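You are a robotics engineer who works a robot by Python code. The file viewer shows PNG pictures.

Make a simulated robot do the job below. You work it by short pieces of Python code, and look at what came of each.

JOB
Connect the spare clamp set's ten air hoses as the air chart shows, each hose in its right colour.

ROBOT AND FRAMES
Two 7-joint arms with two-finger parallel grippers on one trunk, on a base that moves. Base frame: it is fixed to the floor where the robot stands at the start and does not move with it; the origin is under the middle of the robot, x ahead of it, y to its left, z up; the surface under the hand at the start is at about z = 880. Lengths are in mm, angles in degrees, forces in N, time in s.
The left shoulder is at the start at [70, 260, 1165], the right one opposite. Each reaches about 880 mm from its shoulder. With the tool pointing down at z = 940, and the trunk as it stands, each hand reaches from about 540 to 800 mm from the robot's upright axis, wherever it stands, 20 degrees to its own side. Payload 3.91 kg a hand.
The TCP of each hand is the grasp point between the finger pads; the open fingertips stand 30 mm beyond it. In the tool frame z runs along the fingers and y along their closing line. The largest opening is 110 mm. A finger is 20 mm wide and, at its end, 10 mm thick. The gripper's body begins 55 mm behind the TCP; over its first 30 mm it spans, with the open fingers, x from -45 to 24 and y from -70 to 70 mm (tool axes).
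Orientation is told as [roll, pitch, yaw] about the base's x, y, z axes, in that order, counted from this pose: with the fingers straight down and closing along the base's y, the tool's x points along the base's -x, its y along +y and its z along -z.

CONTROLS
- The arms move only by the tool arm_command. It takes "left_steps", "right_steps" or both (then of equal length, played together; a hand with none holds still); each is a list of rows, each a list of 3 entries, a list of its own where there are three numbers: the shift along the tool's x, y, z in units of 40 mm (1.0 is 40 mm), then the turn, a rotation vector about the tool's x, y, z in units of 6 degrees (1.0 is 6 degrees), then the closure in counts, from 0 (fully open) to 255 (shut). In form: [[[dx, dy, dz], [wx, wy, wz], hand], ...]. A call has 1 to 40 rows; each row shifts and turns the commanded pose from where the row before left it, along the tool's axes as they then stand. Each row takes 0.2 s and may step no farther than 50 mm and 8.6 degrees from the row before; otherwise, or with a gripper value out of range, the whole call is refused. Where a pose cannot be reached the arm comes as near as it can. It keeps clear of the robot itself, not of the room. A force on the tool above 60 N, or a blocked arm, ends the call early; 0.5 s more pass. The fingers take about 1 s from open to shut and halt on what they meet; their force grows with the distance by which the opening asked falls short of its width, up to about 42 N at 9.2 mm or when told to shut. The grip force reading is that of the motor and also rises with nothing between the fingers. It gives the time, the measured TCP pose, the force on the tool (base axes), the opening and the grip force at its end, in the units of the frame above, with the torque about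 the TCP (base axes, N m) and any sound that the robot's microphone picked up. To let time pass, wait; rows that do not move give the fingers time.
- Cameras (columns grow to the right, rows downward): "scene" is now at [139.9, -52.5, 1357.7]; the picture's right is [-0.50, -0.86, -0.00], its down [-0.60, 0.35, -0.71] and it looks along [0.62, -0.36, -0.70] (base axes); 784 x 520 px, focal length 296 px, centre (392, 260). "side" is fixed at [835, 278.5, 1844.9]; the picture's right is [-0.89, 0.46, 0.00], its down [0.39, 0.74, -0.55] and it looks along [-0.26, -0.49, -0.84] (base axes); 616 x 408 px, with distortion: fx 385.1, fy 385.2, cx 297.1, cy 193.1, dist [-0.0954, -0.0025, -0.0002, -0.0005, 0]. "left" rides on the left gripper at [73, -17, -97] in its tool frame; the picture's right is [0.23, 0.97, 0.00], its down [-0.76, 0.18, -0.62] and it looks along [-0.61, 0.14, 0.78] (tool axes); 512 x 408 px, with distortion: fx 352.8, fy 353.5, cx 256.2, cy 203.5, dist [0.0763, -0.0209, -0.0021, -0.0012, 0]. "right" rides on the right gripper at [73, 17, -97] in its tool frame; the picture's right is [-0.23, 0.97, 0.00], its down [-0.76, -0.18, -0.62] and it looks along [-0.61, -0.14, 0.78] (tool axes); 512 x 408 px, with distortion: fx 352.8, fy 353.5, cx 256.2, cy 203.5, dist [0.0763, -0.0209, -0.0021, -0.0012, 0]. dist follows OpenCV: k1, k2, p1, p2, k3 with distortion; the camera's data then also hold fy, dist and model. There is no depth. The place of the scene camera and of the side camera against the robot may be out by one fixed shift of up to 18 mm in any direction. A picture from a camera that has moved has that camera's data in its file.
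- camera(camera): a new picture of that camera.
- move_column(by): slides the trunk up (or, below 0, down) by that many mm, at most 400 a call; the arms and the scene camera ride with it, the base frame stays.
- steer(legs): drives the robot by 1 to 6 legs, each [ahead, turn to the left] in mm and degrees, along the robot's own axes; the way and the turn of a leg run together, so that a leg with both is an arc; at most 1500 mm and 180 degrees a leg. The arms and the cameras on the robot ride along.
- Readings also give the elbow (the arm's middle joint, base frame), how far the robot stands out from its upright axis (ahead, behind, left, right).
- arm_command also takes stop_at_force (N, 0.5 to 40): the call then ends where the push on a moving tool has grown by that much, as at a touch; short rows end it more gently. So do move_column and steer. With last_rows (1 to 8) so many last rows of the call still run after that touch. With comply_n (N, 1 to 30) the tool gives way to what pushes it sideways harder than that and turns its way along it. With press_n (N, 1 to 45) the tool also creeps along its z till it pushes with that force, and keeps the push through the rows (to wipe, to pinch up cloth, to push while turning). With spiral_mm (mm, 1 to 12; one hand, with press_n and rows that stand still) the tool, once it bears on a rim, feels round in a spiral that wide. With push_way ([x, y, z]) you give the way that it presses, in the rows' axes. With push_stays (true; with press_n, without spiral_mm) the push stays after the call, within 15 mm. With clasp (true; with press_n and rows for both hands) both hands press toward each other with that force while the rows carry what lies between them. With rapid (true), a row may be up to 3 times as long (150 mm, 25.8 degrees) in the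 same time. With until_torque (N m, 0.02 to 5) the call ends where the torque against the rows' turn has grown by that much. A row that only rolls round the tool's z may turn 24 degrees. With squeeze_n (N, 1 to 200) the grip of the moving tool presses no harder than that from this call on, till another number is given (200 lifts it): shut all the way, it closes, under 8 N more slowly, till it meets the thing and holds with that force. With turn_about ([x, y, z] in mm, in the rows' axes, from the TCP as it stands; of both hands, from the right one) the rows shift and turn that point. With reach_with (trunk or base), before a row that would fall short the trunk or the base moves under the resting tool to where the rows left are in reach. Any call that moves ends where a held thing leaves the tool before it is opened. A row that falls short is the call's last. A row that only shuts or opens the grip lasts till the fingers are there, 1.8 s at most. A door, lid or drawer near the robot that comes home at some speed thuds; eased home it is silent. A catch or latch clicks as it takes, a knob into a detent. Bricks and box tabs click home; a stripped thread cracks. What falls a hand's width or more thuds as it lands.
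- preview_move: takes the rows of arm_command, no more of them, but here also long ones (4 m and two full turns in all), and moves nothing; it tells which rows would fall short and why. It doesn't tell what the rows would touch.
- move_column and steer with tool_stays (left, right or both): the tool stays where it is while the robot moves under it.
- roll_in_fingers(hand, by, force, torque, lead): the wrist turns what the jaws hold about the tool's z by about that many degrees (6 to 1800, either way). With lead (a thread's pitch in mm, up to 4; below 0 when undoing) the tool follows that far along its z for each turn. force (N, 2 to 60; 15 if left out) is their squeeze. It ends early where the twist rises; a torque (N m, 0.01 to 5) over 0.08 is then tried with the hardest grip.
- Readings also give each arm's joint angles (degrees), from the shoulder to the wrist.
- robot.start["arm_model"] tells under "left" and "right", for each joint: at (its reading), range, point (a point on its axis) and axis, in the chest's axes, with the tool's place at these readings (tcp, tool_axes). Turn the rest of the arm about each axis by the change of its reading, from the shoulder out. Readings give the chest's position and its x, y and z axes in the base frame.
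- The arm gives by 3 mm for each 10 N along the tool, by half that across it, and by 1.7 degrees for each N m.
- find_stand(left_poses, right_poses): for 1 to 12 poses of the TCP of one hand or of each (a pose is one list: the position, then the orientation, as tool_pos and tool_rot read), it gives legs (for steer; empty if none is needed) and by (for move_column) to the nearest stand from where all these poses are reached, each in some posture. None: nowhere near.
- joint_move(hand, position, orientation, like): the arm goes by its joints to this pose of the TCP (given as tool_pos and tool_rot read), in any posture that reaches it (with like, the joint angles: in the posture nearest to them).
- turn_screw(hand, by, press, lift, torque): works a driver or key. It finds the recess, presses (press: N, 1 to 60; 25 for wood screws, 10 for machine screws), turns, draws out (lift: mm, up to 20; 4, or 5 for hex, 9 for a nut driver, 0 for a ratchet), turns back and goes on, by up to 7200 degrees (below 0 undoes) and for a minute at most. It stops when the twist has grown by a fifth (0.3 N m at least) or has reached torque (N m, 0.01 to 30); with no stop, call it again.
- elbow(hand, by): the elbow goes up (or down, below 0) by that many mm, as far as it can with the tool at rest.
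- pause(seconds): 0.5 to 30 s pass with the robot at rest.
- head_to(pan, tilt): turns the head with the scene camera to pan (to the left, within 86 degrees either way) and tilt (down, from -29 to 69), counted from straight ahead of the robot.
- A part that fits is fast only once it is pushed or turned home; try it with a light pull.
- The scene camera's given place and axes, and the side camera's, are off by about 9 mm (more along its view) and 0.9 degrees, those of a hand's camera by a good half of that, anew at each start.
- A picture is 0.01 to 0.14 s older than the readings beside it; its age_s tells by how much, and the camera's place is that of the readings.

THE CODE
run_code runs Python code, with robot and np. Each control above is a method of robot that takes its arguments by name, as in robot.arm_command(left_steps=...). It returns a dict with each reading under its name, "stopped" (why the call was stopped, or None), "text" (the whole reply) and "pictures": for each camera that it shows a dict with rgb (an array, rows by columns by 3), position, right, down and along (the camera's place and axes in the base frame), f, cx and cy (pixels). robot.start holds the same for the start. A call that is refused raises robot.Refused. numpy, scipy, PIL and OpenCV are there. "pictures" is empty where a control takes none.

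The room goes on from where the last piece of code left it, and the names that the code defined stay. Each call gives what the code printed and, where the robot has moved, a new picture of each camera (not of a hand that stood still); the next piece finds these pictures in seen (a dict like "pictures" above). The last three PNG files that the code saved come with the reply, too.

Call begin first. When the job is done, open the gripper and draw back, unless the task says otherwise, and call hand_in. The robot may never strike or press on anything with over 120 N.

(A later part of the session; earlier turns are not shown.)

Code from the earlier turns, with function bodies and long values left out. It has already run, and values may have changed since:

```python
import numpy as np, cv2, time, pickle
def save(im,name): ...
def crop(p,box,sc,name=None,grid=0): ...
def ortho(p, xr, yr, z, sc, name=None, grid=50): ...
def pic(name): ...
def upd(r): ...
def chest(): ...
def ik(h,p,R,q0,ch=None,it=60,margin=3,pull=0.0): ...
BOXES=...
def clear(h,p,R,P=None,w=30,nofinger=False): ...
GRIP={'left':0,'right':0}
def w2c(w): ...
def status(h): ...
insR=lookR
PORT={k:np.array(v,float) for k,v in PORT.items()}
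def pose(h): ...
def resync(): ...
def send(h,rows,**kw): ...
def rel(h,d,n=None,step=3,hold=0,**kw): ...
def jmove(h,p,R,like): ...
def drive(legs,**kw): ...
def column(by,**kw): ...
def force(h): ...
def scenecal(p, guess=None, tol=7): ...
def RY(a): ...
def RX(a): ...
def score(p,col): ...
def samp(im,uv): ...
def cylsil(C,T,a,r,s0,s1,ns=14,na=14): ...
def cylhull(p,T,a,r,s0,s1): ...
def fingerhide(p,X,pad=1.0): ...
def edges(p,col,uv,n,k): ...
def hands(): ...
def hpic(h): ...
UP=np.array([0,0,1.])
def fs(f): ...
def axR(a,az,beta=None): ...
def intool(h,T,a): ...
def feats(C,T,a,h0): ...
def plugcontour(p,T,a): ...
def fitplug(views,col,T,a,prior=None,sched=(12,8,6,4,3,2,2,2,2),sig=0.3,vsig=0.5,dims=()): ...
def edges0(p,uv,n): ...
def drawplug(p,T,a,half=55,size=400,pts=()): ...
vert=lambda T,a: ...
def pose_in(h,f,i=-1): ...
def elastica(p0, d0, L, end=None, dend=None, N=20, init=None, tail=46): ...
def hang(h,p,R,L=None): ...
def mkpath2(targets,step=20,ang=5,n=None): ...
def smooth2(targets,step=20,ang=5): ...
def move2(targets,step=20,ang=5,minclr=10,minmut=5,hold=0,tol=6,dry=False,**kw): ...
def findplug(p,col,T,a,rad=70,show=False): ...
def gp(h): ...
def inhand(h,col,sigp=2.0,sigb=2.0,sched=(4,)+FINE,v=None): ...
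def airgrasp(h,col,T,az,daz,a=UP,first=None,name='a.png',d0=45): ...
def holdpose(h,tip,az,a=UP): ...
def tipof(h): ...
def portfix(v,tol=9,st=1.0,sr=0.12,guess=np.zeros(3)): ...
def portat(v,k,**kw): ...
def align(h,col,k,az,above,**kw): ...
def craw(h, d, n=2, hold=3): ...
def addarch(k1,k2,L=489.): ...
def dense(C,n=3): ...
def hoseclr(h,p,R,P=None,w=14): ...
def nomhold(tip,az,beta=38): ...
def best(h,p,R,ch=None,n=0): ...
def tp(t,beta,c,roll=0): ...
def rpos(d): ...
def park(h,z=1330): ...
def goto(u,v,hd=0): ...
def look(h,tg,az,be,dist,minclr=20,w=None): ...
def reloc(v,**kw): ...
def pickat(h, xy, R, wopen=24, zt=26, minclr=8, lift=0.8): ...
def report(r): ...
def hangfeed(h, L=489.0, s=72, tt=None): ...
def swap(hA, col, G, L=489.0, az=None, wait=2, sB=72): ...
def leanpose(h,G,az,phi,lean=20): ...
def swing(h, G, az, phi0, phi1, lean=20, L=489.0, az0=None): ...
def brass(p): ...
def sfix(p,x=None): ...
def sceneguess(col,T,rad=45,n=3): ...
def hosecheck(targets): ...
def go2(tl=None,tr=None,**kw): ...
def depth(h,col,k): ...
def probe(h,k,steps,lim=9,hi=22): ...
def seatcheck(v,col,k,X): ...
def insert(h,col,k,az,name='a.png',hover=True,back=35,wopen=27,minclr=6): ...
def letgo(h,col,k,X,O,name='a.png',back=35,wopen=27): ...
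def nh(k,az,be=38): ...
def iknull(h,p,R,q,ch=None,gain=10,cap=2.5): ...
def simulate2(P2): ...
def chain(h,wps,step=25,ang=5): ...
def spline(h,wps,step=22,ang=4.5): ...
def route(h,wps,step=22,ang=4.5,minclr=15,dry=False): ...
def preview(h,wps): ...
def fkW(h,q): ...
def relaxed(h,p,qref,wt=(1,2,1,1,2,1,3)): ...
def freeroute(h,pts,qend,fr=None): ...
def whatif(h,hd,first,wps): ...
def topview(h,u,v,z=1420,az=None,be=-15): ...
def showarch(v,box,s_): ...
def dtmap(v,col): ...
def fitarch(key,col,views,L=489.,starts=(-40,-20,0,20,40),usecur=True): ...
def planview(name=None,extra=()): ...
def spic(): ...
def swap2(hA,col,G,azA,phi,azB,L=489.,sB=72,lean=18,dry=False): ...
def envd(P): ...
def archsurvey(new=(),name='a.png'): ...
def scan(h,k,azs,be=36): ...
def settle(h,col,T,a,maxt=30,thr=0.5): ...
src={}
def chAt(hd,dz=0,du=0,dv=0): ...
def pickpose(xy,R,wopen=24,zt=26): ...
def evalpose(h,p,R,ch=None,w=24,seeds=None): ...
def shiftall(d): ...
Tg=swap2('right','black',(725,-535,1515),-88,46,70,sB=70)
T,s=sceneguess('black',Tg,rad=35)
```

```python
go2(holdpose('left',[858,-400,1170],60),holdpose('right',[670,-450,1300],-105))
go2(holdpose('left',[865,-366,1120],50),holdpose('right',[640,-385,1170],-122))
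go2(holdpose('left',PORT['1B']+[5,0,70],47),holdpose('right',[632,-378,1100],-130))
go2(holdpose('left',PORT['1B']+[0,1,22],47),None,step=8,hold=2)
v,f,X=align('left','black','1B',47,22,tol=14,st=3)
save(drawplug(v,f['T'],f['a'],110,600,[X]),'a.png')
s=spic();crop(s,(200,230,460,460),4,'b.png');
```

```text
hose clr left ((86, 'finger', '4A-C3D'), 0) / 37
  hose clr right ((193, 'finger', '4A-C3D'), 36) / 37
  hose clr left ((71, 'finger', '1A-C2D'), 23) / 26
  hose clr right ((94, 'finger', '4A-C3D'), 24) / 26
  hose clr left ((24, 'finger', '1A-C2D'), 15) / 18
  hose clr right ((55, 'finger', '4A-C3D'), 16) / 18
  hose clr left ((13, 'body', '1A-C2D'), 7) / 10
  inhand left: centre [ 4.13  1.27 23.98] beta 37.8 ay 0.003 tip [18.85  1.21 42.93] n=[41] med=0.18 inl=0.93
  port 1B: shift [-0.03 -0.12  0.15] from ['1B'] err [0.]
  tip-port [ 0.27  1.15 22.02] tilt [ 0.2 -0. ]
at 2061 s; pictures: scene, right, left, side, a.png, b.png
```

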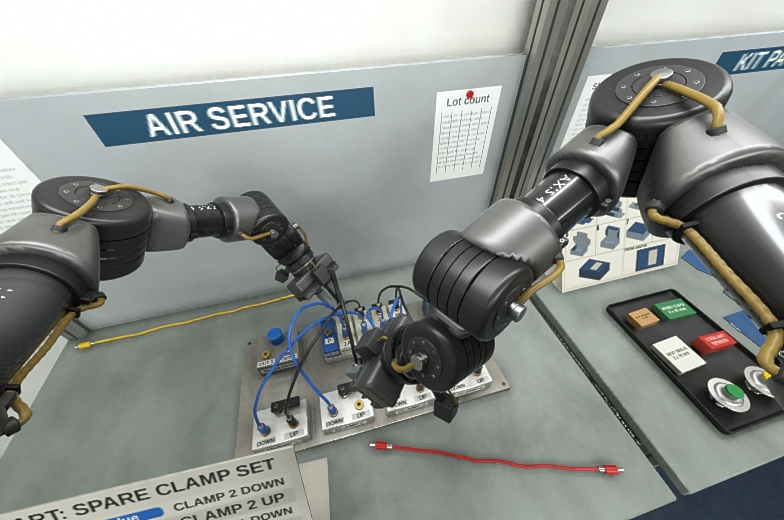

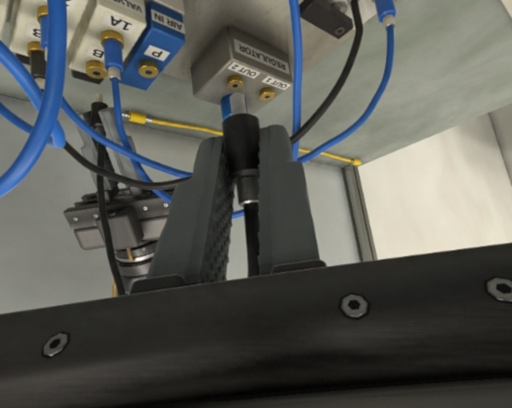

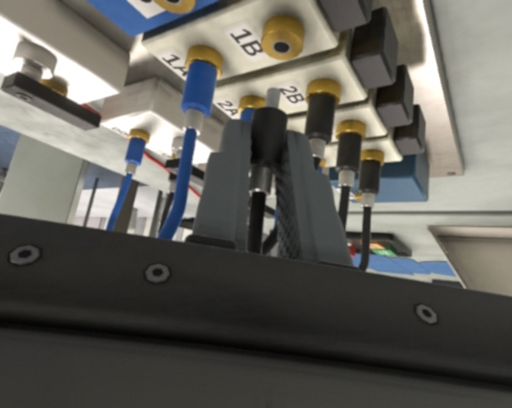

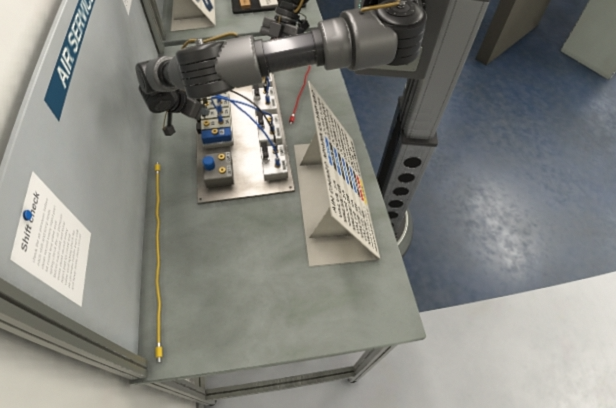

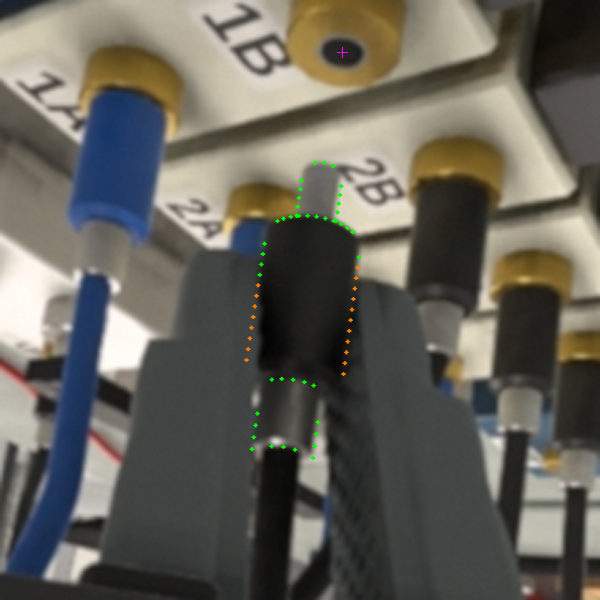

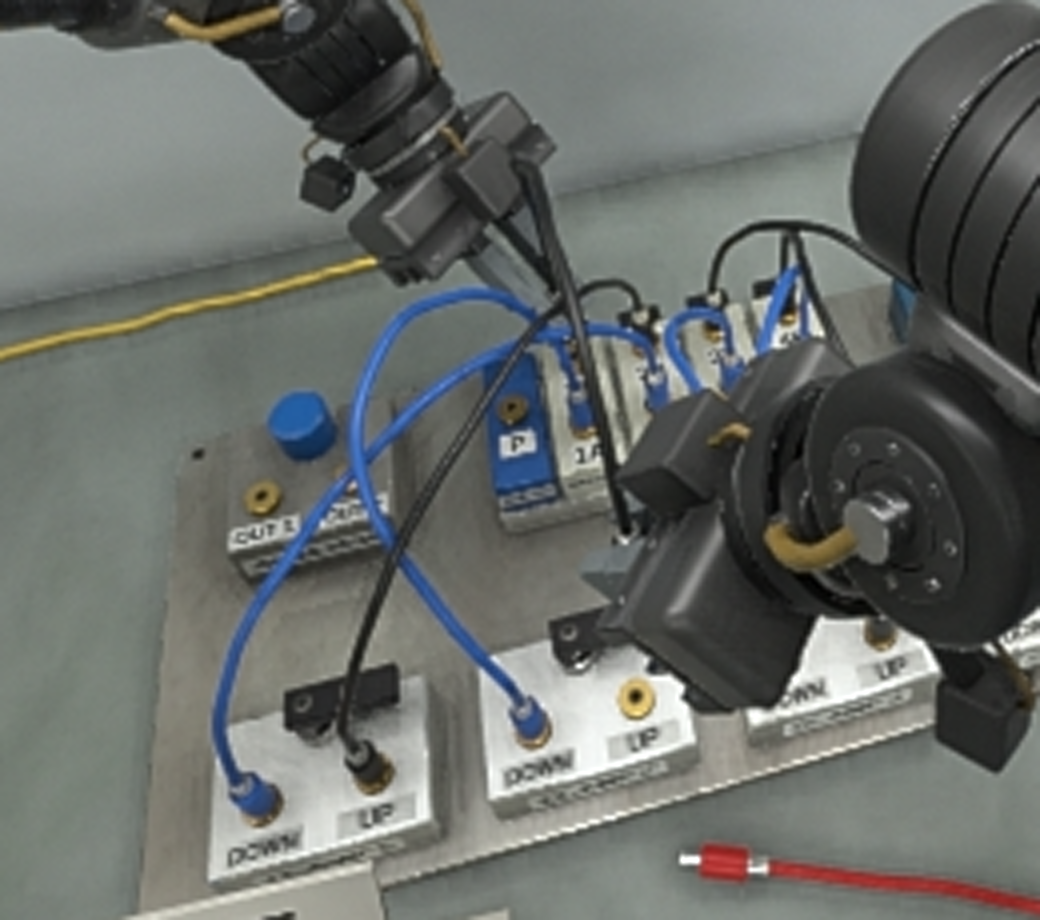

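```python
insert('left','black','1B',47,hover=False)
p,R=pose('left')
go2((p-R[:,2]*20,R),None,step=6)
go2((p+[15,30,110],insR(56,36)),None,step=14)
go2(((860,-200,1260),insR(75,32)),holdpose('right',[615,-372,1040],-136))
go2(None,holdpose('right',[618,-372,975],-148),dry=True)
```

```text
inhand left: centre [ 4.11  1.27 24.02] beta 37.8 ay 0.004 tip [18.84  1.18 42.97] n=[40] med=0.16 inl=0.97
  port 1B: shift [-0.02 -0.12  0.14] from ['1B'] err [0.]
  tip-port [ 0.22  1.13 22.  ] tilt [ 0.2 -0.1]
  inhand left: centre [ 4.15  1.23 23.98] beta 38.0 ay 0.005 tip [18.92  1.1  42.9 ] n=[40] med=0.16 inl=0.93
  port 1B: shift [-0.    0.5   1.47] from ['1B', 'P'] err [0.2 0.2]
  tip-port [-0.   -0.48  5.68] tilt [-0.  -0.2]
   >> ['heard: snap']
   in:3.9/2N push:5.7/4N push:7.7/8N push:11.0/9N push:11.7/9N push:11.7/14N push:11.8/20N ease:11.7/0N [ 1.2 -1.1  0.4]
  seated 1B black
  hose clr left ((16, 'finger', 'plug1B'), 0) / 6
  hose clr left ((33, 'finger', 'plug1B'), 0) / 18
  hose clr left ((53, 'finger', '1A-C2D'), 0) / 30
  hose clr right ((48, 'finger', '4A-C3D'), 16) / 30
  hose clr right ((21, 'body', '4A-C3D'), 11) / 13
{'right': {'err': 3.6, 'clr': (37.3, 'body', 'chart', 3), 'jm': 1, 'q': array([  72.,   -3., -107.,  127.,  -82.,  -62.,  171.]), 'elb': array([ 633., -652., 1259.])}, 'mut': (292.7, 'finger', 'body', 0)}
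at 2087 s; pictures: scene, right, left, side, a.png
```

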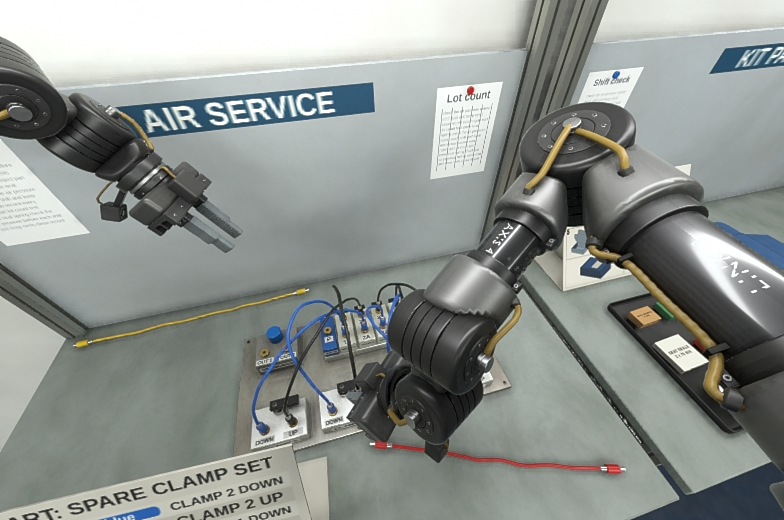

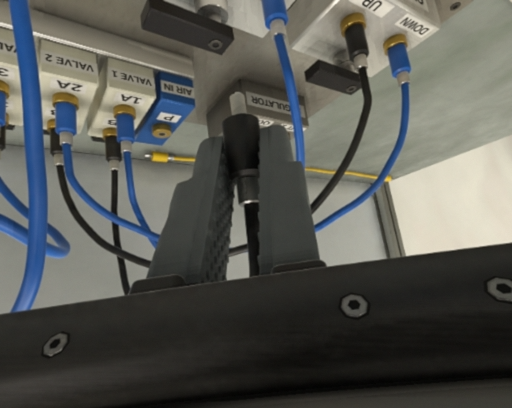

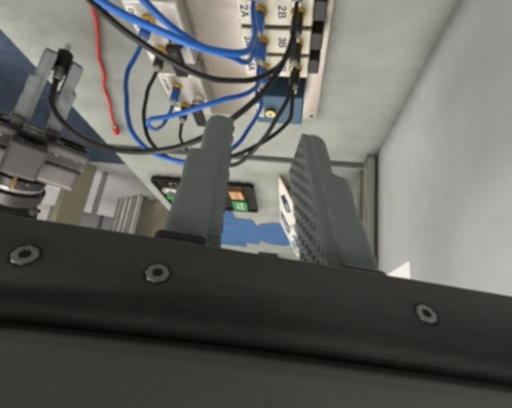

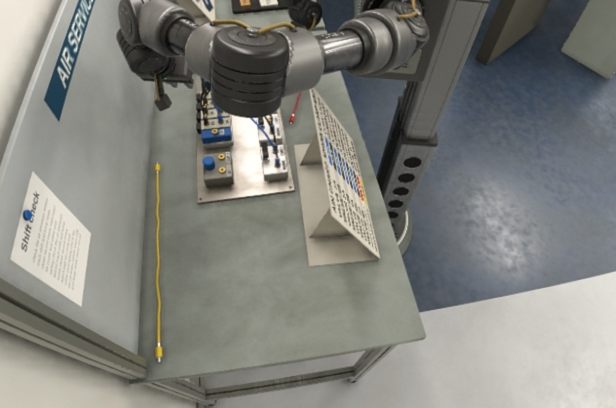

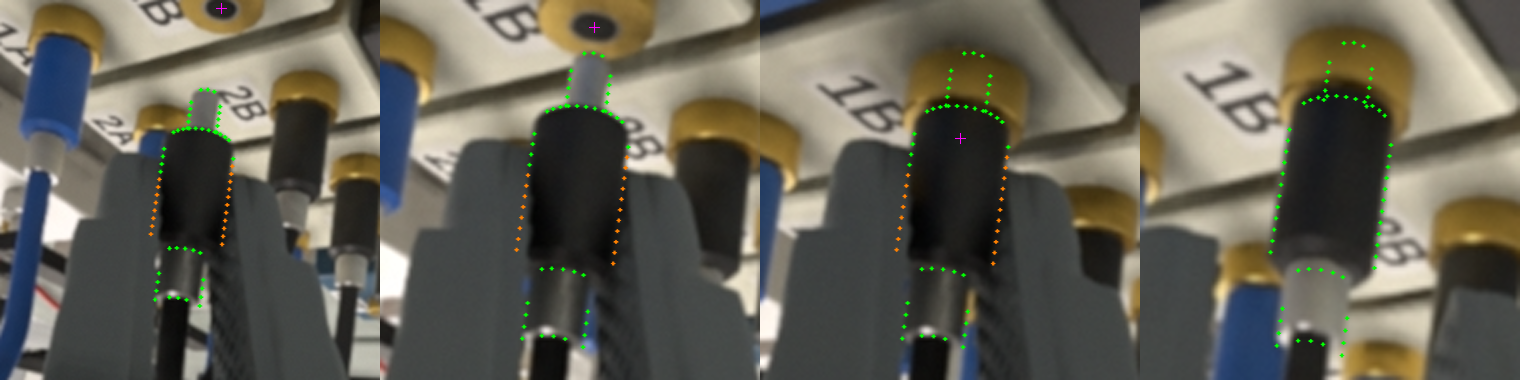

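```python
print(status('right'))
for az in (-132,-138,-144):
    print(az,chain('right',[holdpose('right',[624,-370,980],az),holdpose('right',PORT['C2U']+[0,0,22],az),holdpose('right',PORT['C2U']+[0,0,-14],az)]))
```

```text
right: p=[ 607.4 -380.3 1086. ] z=[ 0.44  0.43 -0.79] x=[-0.57 -0.55 -0.61] F=[-0.4  0.2 -0.7] w=13.0 gf=42.1 q=[  96.   -5. -117.  135.  -53.  -51.  160.] elb=[ 654. -652. 1408.] clr=(43.1, 'body', 'chart')
-132 {'right': {'err': 0.1, 'clr': (30.8, 'body', 'levers', 6), 'jm': 12, 'q': array([  69.,   10., -114.,  115.,  -29.,  -49.,  103.]), 'elb': array([ 604., -737., 1237.])}, 'mut': (294.6, 'finger', 'body', 0)}
-138 {'right': {'err': 0.1, 'clr': (34.5, 'body', 'levers', 6), 'jm': 11, 'q': array([  70.,    7., -117.,  115.,  -31.,  -54.,  113.]), 'elb': array([ 613., -720., 1243.])}, 'mut': (295.6, 'finger', 'body', 0)}
-144 {'right': {'err': 0.2, 'clr': (38.2, 'body', 'chart', 0), 'jm': 8, 'q': array([  72.,    3., -119.,  115.,  -36.,  -59.,  127.]), 'elb': array([ 623., -697., 1253.])}, 'mut': (296.6, 'finger', 'body', 0)}
at 2087 s; pictures: none, as the robot has not moved
```

```python
go2(None,holdpose('right',[624,-370,980],-138),step=12)
go2(None,holdpose('right',PORT['C2U']+[0,0,22],-140),step=6,hold=2)
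print(status('right'))
v,f,X=align('right','black','C2U',-140,22,tol=14,st=3)
save(drawplug(v,f['T'],f['a'],110,600,[X]),'a.png')
sd=pic('side');crop(sd,(170,40,370,220),5,'b.png');
```

```text
hose clr right ((8, 'body', '4A-C3D'), 12) / 13
  hose clr right ((-14, 'body', '4A-C3D'), 5) / 9
right: p=[ 642.2 -373.7 1000.4] z=[ 0.47  0.4  -0.79] x=[-0.6  -0.51 -0.61] F=[-0.1 -0.  -0.3] w=13.0 gf=42.0 q=[  80.    1. -120.  120.  -40.  -54.  134.] elb=[ 645. -686. 1307.] clr=(62.4, 'body', 'chart')
  inhand right: centre [ 4.91  0.57 24.03] beta 38.4 ay -0.002 tip [19.81  0.62 42.85] n=[38] med=0.14 inl=0.87
  port C2U: shift [-0.68  1.04 -0.06] from ['C2U'] err [0.]
  tip-port [ 0.04 -1.05 21.96] tilt [0.4 0.2]
at 2093 s; pictures: scene, right, side, a.png, b.png
```

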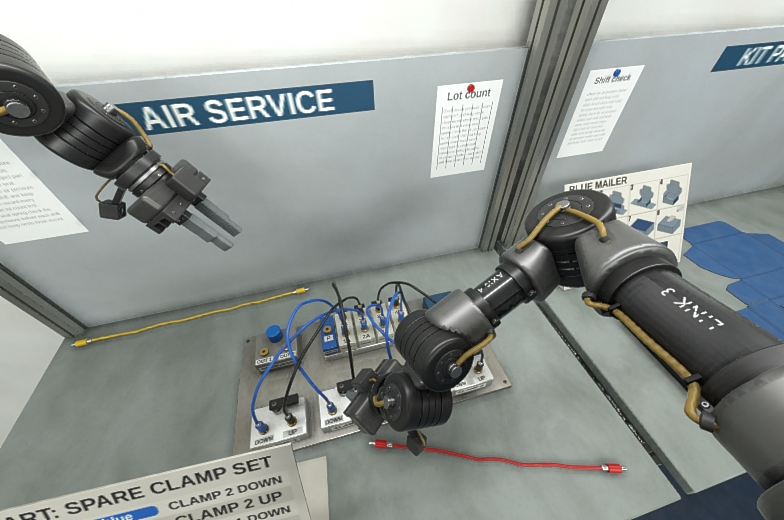

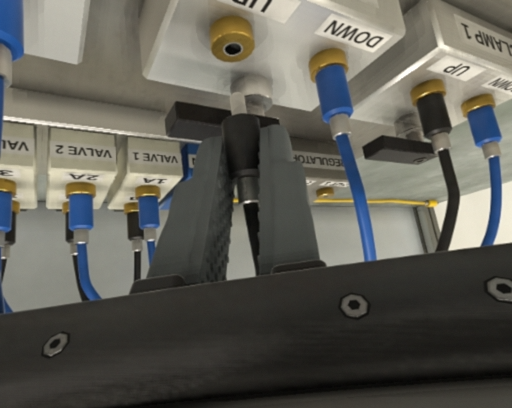

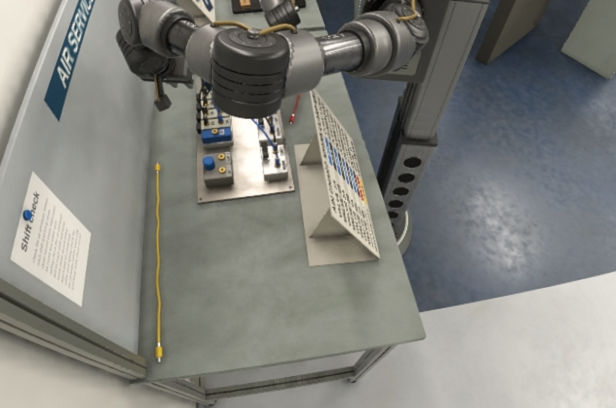

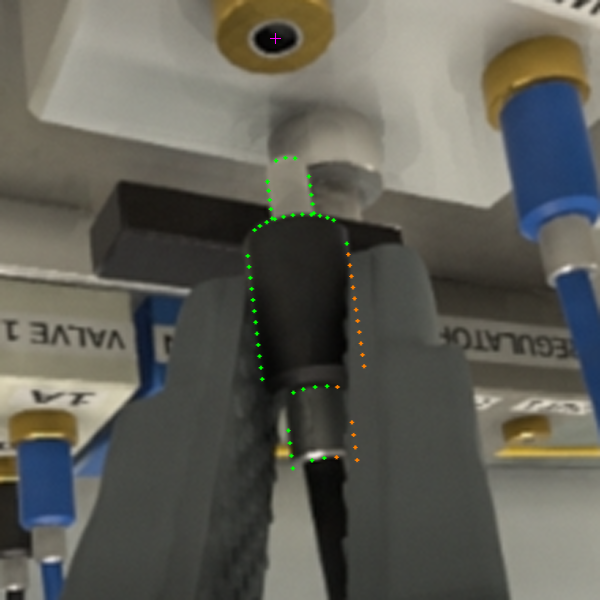

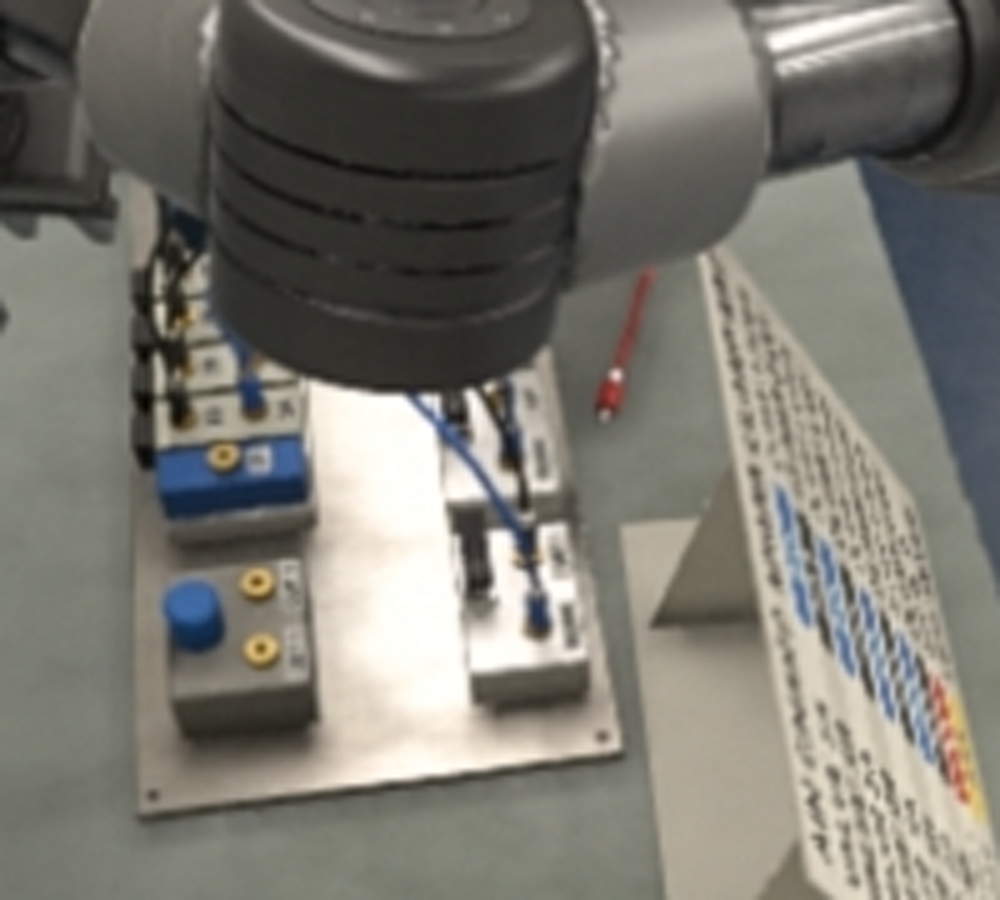

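```python
insert('right','black','C2U',-140,hover=False)
print(status('right'));addarch('1B','C2U')
p,R=pose('right')
print(chain('right',[(p+[-25,-12,15],R),((590,-410,1080),insR(-122,36)),((600,-470,1200),insR(-108,36))]))
s=spic();crop(s,(230,250,490,480),4,'b.png');
```

```text
inhand right: centre [ 4.93  0.58 24.05] beta 38.7 ay -0.004 tip [19.93  0.66 42.78] n=[38] med=0.16 inl=0.89
  port C2U: shift [-0.68  1.04 -0.06] from ['C2U'] err [0.]
  tip-port [-0.1  -1.11 21.94] tilt [0.7 0.3]
  inhand right: centre [ 4.83  0.54 24.16] beta 38.5 ay -0.005 tip [19.77  0.65 42.93] n=[38] med=0.1 inl=0.92
  port C2U: shift [-1.12  1.05 -0.64] from ['C2U'] err [0.]
  tip-port [0.62 0.12 7.56] tilt [-0.1 -0.2]
   >> ['heard: snap']
   in:3.7/2N push:5.7/5N push:8.3/10N push:12.2/8N push:12.1/12N push:12.1/19N ease:12.0/-3N [ 2.8  1.4 -2.9]
  seated C2U black
right: p=[ 624.  -386.7  993.8] z=[ 0.48  0.4  -0.78] x=[-0.59 -0.51 -0.62] F=[0.3 0.5 0.3] w=27.2 gf=0.0 q=[  78.    3. -122.  123.  -36.  -59.  130.] elb=[ 639. -701. 1294.] clr=(65.8, 'body', 'chart')
{'right': {'err': 0.1, 'clr': (63.8, 'body', 'chart', 1), 'jm': 2, 'q': array([ 106.,   28., -102.,  142.,  -44.,  -11.,  115.]), 'elb': array([ 564., -847., 1470.])}, 'mut': (310.1, 'finger', 'body', 6)}
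at 2109 s; pictures: scene, right, side, a.png, b.png
```

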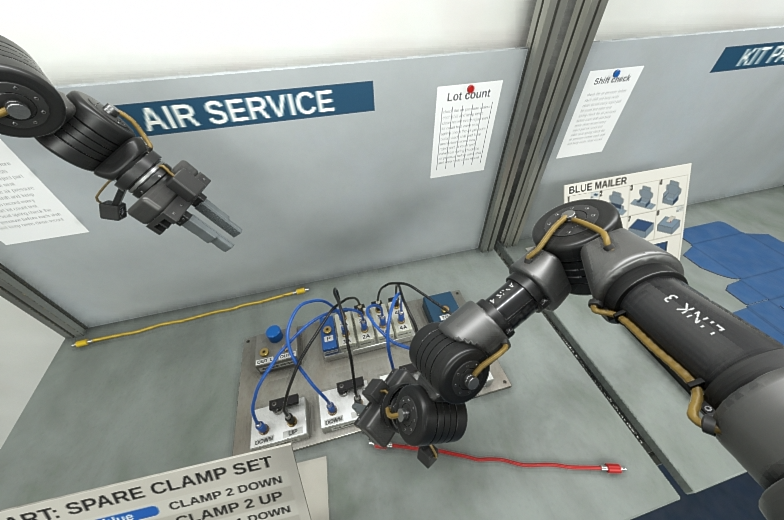

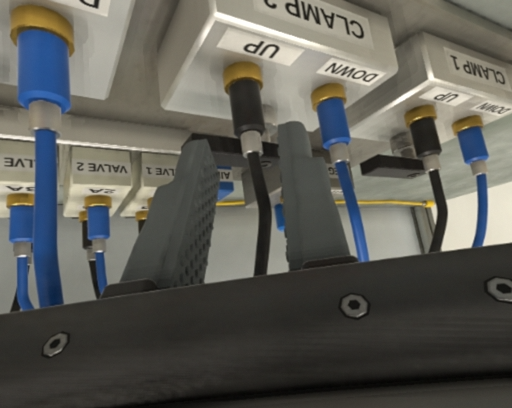

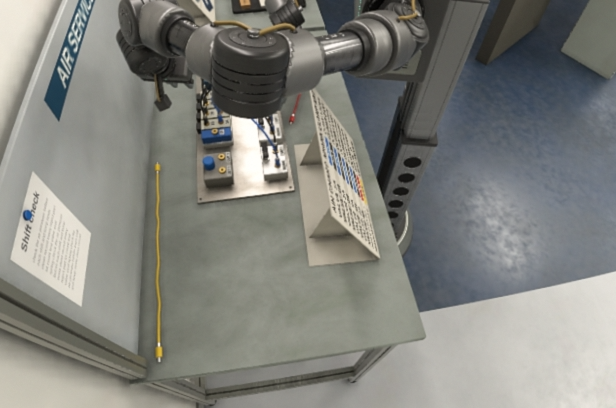

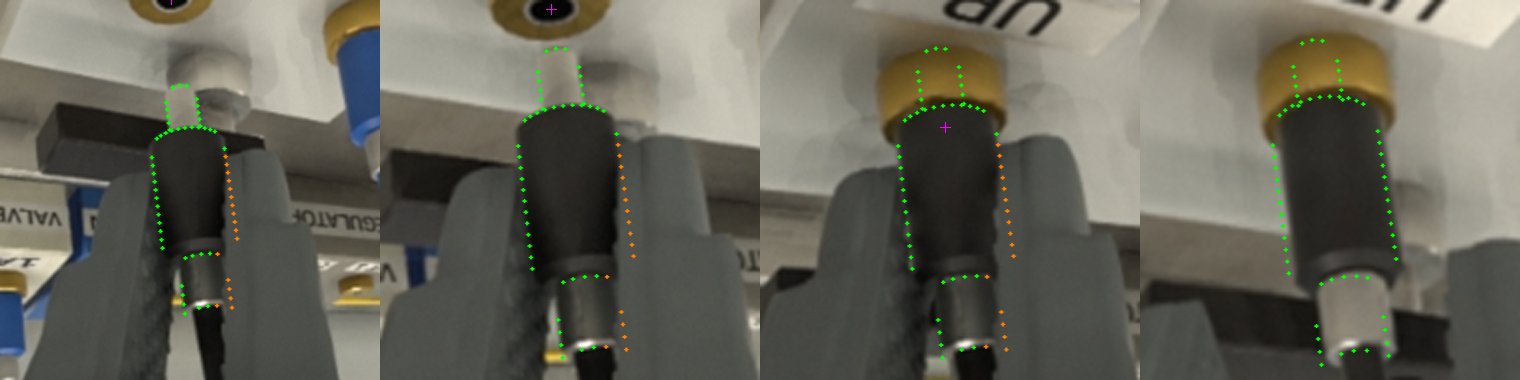

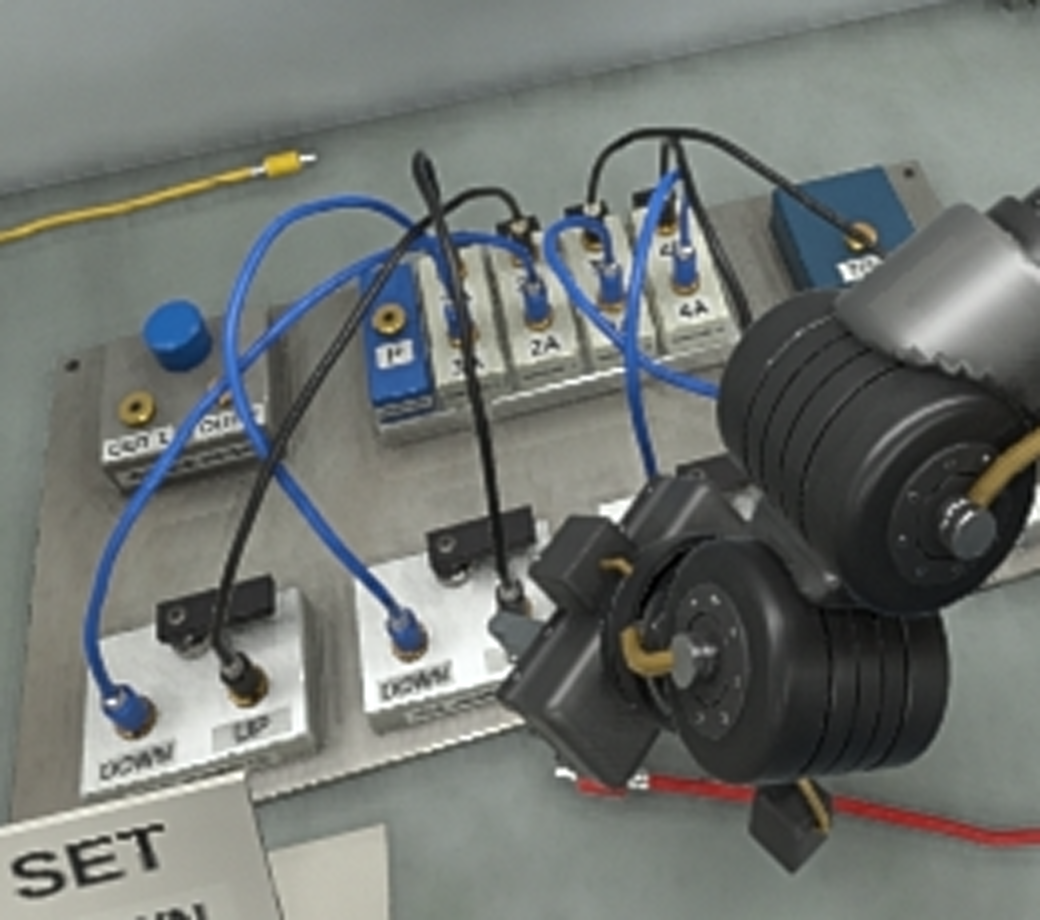

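```python
go2(None,(p+[-25,-12,15],R),step=8)
go2(None,((592,-412,1085),insR(-122,34)),step=16)
go2(None,((630,-520,1230),insR(-106,34)))
archsurvey(new=('1B-C2U',))
planview('b.png');
```

```text
hose clr right ((-5, 'body', '4A-C3D'), 0) / 9
  hose clr right ((25, 'body', '4A-C3D'), 0) / 15
  hose clr right ((31, 'finger', '4A-C3D'), 5) / 32
2A-C1D 31.8 [[807.0, -397.0, 1021.0], [793.0, -354.0, 1060.0], [763.0, -307.0, 1081.0], [728.0, -260.0, 1081.0], [692.0, -215.0, 1065.0], [662.0, -184.0, 1025.0]]
1A-C2D 50.3 [[814.0, -356.0, 1023.0], [813.0, -332.0, 1077.0], [782.0, -303.0, 1119.0], [736.0, -268.0, 1111.0], [692.0, -274.0, 1072.0], [663.0, -294.0, 1023.0]]
3A-C4D 41.9 [[806.0, -447.0, 1022.0], [779.0, -421.0, 1066.0], [725.0, -423.0, 1085.0], [678.0, -455.0, 1075.0], [656.0, -504.0, 1051.0], [648.0, -553.0, 1018.0]]
4A-C3D 63.4 [[805.0, -500.0, 1024.0], [785.0, -492.0, 1079.0], [749.0, -474.0, 1121.0], [699.0, -446.0, 1123.0], [663.0, -432.0, 1080.0], [645.0, -439.0, 1025.0]]
4B-C3U 52.2 [[854.0, -505.0, 1023.0], [823.0, -500.0, 1071.0], [774.0, -489.0, 1101.0], [717.0, -488.0, 1109.0], [668.0, -493.0, 1078.0], [647.0, -491.0, 1025.0]]
3B-C4U 32.9 [[849.0, -461.0, 1023.0], [826.0, -480.0, 1073.0], [786.0, -514.0, 1094.0], [743.0, -551.0, 1081.0], [706.0, -589.0, 1054.0], [671.0, -617.0, 1018.0]]
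2B-C1U 35.2 [[843.0, -404.0, 1021.0], [813.0, -382.0, 1066.0], [772.0, -348.0, 1089.0], [725.0, -311.0, 1087.0], [685.0, -273.0, 1067.0], [659.0, -242.0, 1024.0]]
1B-C2U 31.1 [[854.0, -361.0, 1023.0], [834.0, -359.0, 1078.0], [789.0, -365.0, 1115.0], [731.0, -370.0, 1111.0], [684.0, -366.0, 1077.0], [657.0, -362.0, 1025.0]]
at 2135 s; pictures: scene, right, left, side, a.png, b.png
```

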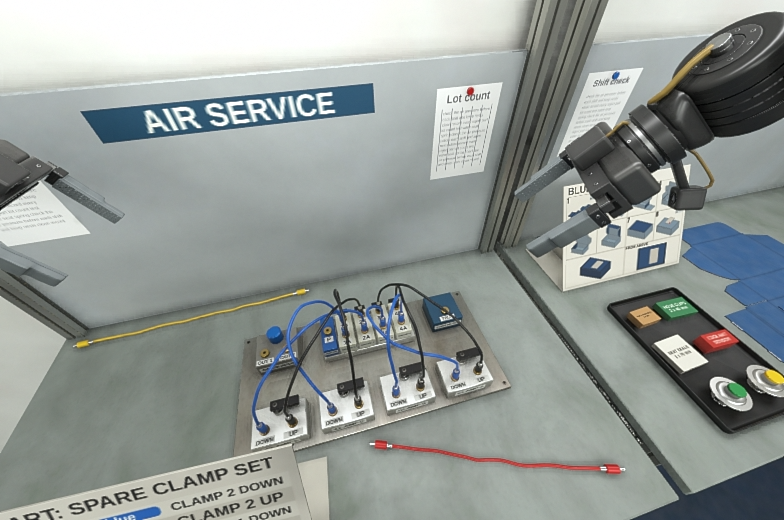

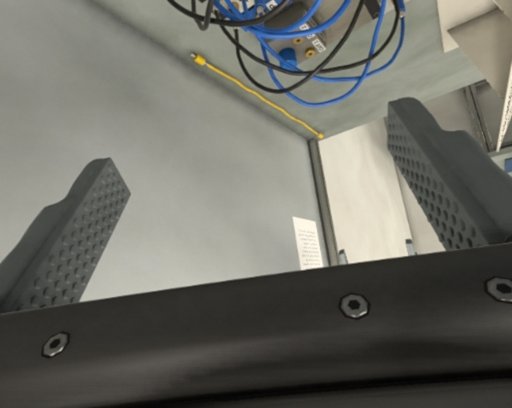

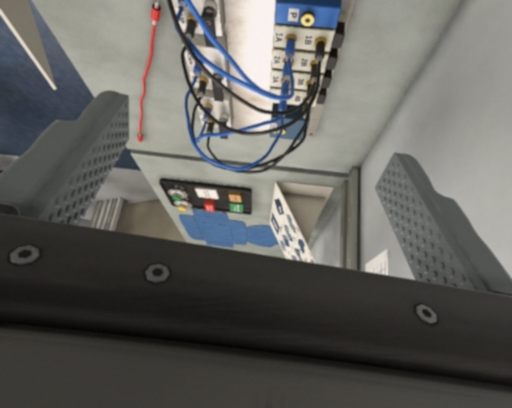

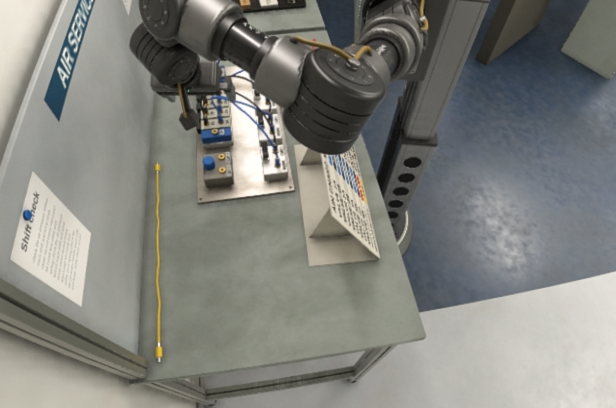

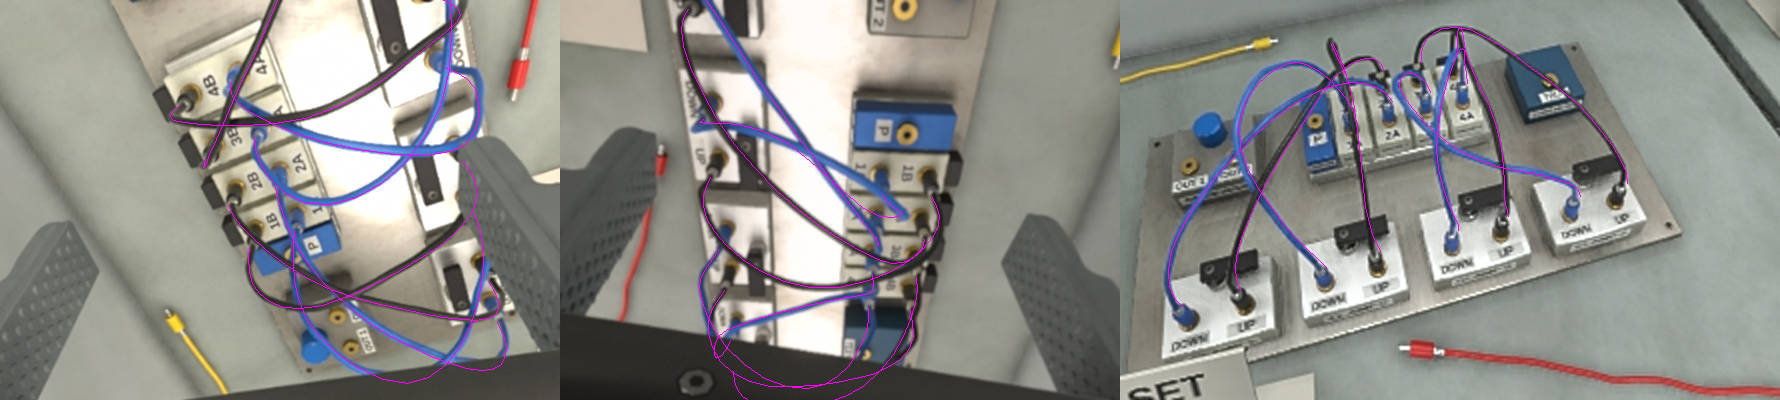

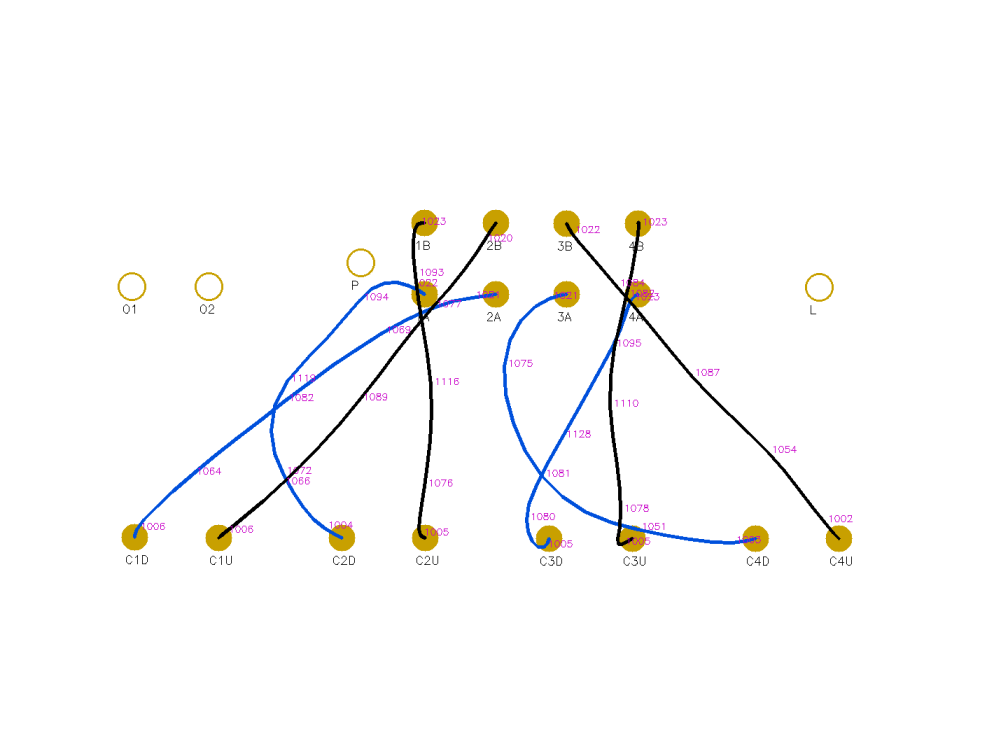

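```python
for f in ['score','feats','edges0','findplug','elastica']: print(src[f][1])
sd=[np.array([73,40,-125,38,-41,21,28.])]
for vv in (130,160,190,248):
  for hd in (-14,):
    for be in (0,-8):
        R=insR(90,be);p=pickpose((965,vv),R,110)
        q,e,P=ik('left',p,R,sd[0],chAt(hd,0));print(vv,hd,be,q.round(),round(e,1),P[3].round(),clear('left',p,R,P,110,True))
s=spic();ortho(s,(900,1070),(-320,360),883,2.2,'a.png',grid=50);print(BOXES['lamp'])
```

```text
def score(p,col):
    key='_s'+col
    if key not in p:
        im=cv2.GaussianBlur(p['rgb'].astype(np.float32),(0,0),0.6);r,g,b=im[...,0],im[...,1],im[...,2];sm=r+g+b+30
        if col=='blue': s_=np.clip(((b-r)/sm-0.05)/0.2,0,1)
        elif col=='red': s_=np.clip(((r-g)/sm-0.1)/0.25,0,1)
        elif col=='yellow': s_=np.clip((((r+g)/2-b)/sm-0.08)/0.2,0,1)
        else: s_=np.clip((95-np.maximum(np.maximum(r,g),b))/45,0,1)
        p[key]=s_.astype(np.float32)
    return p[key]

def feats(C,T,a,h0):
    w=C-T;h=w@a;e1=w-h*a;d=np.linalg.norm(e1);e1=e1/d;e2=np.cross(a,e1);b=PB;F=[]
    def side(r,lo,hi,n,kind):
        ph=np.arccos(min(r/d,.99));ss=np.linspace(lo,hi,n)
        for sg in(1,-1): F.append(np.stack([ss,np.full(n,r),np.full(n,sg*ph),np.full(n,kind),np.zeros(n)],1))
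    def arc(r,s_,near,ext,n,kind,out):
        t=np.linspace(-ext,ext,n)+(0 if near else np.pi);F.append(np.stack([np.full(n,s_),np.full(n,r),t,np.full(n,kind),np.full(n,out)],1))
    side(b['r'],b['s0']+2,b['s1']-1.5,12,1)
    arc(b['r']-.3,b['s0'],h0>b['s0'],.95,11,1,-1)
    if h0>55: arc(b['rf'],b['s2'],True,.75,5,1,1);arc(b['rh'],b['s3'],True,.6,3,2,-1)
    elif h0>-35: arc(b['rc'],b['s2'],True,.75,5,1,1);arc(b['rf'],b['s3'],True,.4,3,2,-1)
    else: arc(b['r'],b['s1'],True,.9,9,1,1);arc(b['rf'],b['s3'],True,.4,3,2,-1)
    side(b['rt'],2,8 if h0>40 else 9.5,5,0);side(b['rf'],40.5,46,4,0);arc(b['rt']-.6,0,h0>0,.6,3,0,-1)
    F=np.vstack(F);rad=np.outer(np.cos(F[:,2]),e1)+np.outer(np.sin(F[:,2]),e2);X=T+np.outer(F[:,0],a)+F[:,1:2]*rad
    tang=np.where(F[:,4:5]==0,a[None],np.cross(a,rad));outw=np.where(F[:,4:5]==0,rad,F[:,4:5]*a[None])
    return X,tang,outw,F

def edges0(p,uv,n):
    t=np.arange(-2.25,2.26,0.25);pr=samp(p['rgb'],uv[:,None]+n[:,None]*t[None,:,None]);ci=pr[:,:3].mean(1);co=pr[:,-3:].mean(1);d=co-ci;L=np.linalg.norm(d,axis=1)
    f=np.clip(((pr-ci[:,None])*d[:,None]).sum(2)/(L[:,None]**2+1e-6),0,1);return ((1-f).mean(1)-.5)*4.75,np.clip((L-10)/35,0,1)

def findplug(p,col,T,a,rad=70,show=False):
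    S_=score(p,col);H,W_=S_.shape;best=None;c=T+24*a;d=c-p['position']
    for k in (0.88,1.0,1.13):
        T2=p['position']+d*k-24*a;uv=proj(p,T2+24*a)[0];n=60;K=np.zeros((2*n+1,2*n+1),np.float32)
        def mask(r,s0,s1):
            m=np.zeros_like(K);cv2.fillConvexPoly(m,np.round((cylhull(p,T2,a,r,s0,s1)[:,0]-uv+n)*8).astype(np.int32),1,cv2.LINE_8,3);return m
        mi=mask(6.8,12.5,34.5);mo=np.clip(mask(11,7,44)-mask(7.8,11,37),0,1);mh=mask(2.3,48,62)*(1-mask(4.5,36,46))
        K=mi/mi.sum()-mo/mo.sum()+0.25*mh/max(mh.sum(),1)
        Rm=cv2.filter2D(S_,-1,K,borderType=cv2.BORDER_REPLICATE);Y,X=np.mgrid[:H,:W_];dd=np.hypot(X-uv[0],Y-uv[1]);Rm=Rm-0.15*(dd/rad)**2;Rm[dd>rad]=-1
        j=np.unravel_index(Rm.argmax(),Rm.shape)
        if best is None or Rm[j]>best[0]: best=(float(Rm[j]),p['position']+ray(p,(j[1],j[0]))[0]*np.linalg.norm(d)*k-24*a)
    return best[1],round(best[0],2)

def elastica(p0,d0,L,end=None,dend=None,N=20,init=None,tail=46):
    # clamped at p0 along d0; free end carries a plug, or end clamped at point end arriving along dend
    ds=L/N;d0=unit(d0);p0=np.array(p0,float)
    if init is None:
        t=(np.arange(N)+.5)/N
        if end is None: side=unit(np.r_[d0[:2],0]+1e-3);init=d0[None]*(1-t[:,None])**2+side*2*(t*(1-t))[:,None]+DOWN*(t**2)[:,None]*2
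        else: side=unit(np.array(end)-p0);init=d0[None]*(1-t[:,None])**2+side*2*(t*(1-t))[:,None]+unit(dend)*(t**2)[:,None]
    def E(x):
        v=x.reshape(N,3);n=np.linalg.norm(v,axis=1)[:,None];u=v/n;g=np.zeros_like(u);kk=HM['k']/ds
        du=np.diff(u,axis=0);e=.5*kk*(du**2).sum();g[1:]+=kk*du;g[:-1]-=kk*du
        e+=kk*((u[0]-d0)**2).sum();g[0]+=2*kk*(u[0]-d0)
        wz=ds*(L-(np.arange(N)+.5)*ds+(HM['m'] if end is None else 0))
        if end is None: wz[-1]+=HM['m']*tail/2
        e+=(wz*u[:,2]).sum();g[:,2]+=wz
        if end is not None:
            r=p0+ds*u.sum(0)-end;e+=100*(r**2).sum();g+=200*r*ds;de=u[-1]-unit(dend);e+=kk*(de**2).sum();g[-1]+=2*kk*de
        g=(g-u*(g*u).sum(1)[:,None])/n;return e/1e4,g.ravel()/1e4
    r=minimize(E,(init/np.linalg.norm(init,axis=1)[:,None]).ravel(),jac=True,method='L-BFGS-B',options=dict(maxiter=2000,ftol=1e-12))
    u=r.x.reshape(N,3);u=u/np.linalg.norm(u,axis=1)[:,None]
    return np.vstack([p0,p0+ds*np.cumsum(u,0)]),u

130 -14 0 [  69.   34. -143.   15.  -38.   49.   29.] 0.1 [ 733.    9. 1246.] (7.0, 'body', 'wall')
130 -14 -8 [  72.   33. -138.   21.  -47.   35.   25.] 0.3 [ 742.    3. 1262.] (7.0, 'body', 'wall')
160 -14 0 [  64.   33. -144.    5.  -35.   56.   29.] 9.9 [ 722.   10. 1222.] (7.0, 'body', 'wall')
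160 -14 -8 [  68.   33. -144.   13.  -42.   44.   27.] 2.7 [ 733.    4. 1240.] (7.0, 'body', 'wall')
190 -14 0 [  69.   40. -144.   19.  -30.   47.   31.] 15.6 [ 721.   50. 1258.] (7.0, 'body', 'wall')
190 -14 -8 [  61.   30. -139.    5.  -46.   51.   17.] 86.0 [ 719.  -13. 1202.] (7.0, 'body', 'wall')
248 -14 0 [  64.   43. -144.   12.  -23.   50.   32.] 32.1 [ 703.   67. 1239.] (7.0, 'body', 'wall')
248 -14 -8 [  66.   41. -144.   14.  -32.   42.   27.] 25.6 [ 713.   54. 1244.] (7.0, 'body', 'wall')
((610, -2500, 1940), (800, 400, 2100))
at 2135 s; pictures: a.png
```

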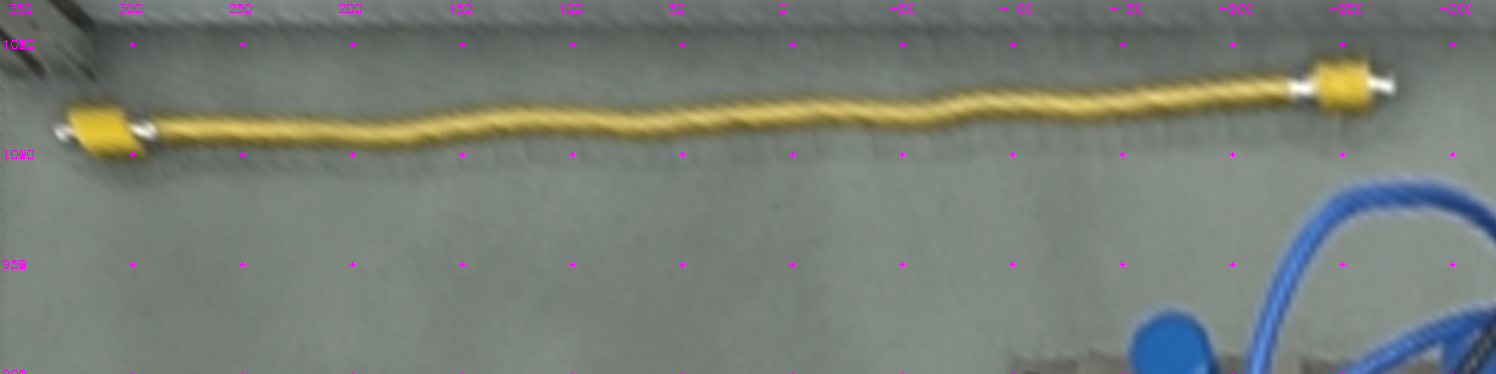

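```python
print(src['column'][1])
for dz in (-60,-90):
    for be in (0,-6):
        R=insR(90,be);p=pickpose((967,140),R,110)
        q,e,P=ik('left',p,R,sd[0],chAt(-14.3,dz));print(dz,be,q.round(),round(e,1),P[3].round(),clear('left',p,R,P,110,True))
print(chest()[0])
```

```text
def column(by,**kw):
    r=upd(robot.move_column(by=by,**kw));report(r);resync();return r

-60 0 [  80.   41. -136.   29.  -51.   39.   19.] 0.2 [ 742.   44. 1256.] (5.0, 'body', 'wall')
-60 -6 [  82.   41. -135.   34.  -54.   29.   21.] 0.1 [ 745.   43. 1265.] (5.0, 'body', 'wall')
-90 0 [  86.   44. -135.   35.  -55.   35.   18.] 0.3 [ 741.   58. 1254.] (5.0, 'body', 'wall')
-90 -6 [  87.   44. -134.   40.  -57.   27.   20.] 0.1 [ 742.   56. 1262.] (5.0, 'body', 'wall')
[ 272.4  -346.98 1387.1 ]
at 2135 s; pictures: none, as the robot has not moved
```

```python
GRIP['left']=0
go2(((880,60,1190),RY(-6)@insR(88,8)),None)
column(-55)
Rp=insR(90,-3);pp=pickpose((960,140),Rp,110)
go2((pp+[0,60,150],insR(90,-8)),None,hold=2,minclr=5)
v1=hpic('left')
go2((pp+[0,0,85],Rp),None,hold=2,minclr=5)
print(status('left'))
v=hpic('left')
save(np.vstack([ortho(v1,(960,1075),(50,350),885,4,None,grid=20),ortho(v,(960,1075),(50,350),883,4,None,grid=20)]),'a.png')
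```

```text
hose clr left ((280, 'finger', '2A-C1D'), 12) / 35
  hose clr left ((291, 'finger', '2A-C1D'), 0) / 30
  hose clr left ((357, 'body', '2A-C1D'), 14) / 16
left: p=[960.2 138.3 995.2] z=[ 0.    0.05 -1.  ] x=[-0.    1.    0.05] F=[ 0.5 -0.2  0.5] w=110.1 gf=0.0 q=[  93.   49. -126.   44.  -67.   22.   14.] elb=[ 729.   85. 1327.] clr=(11.9, 'body', 'wall')
at 2147 s; pictures: scene, right, left, side, a.png
```

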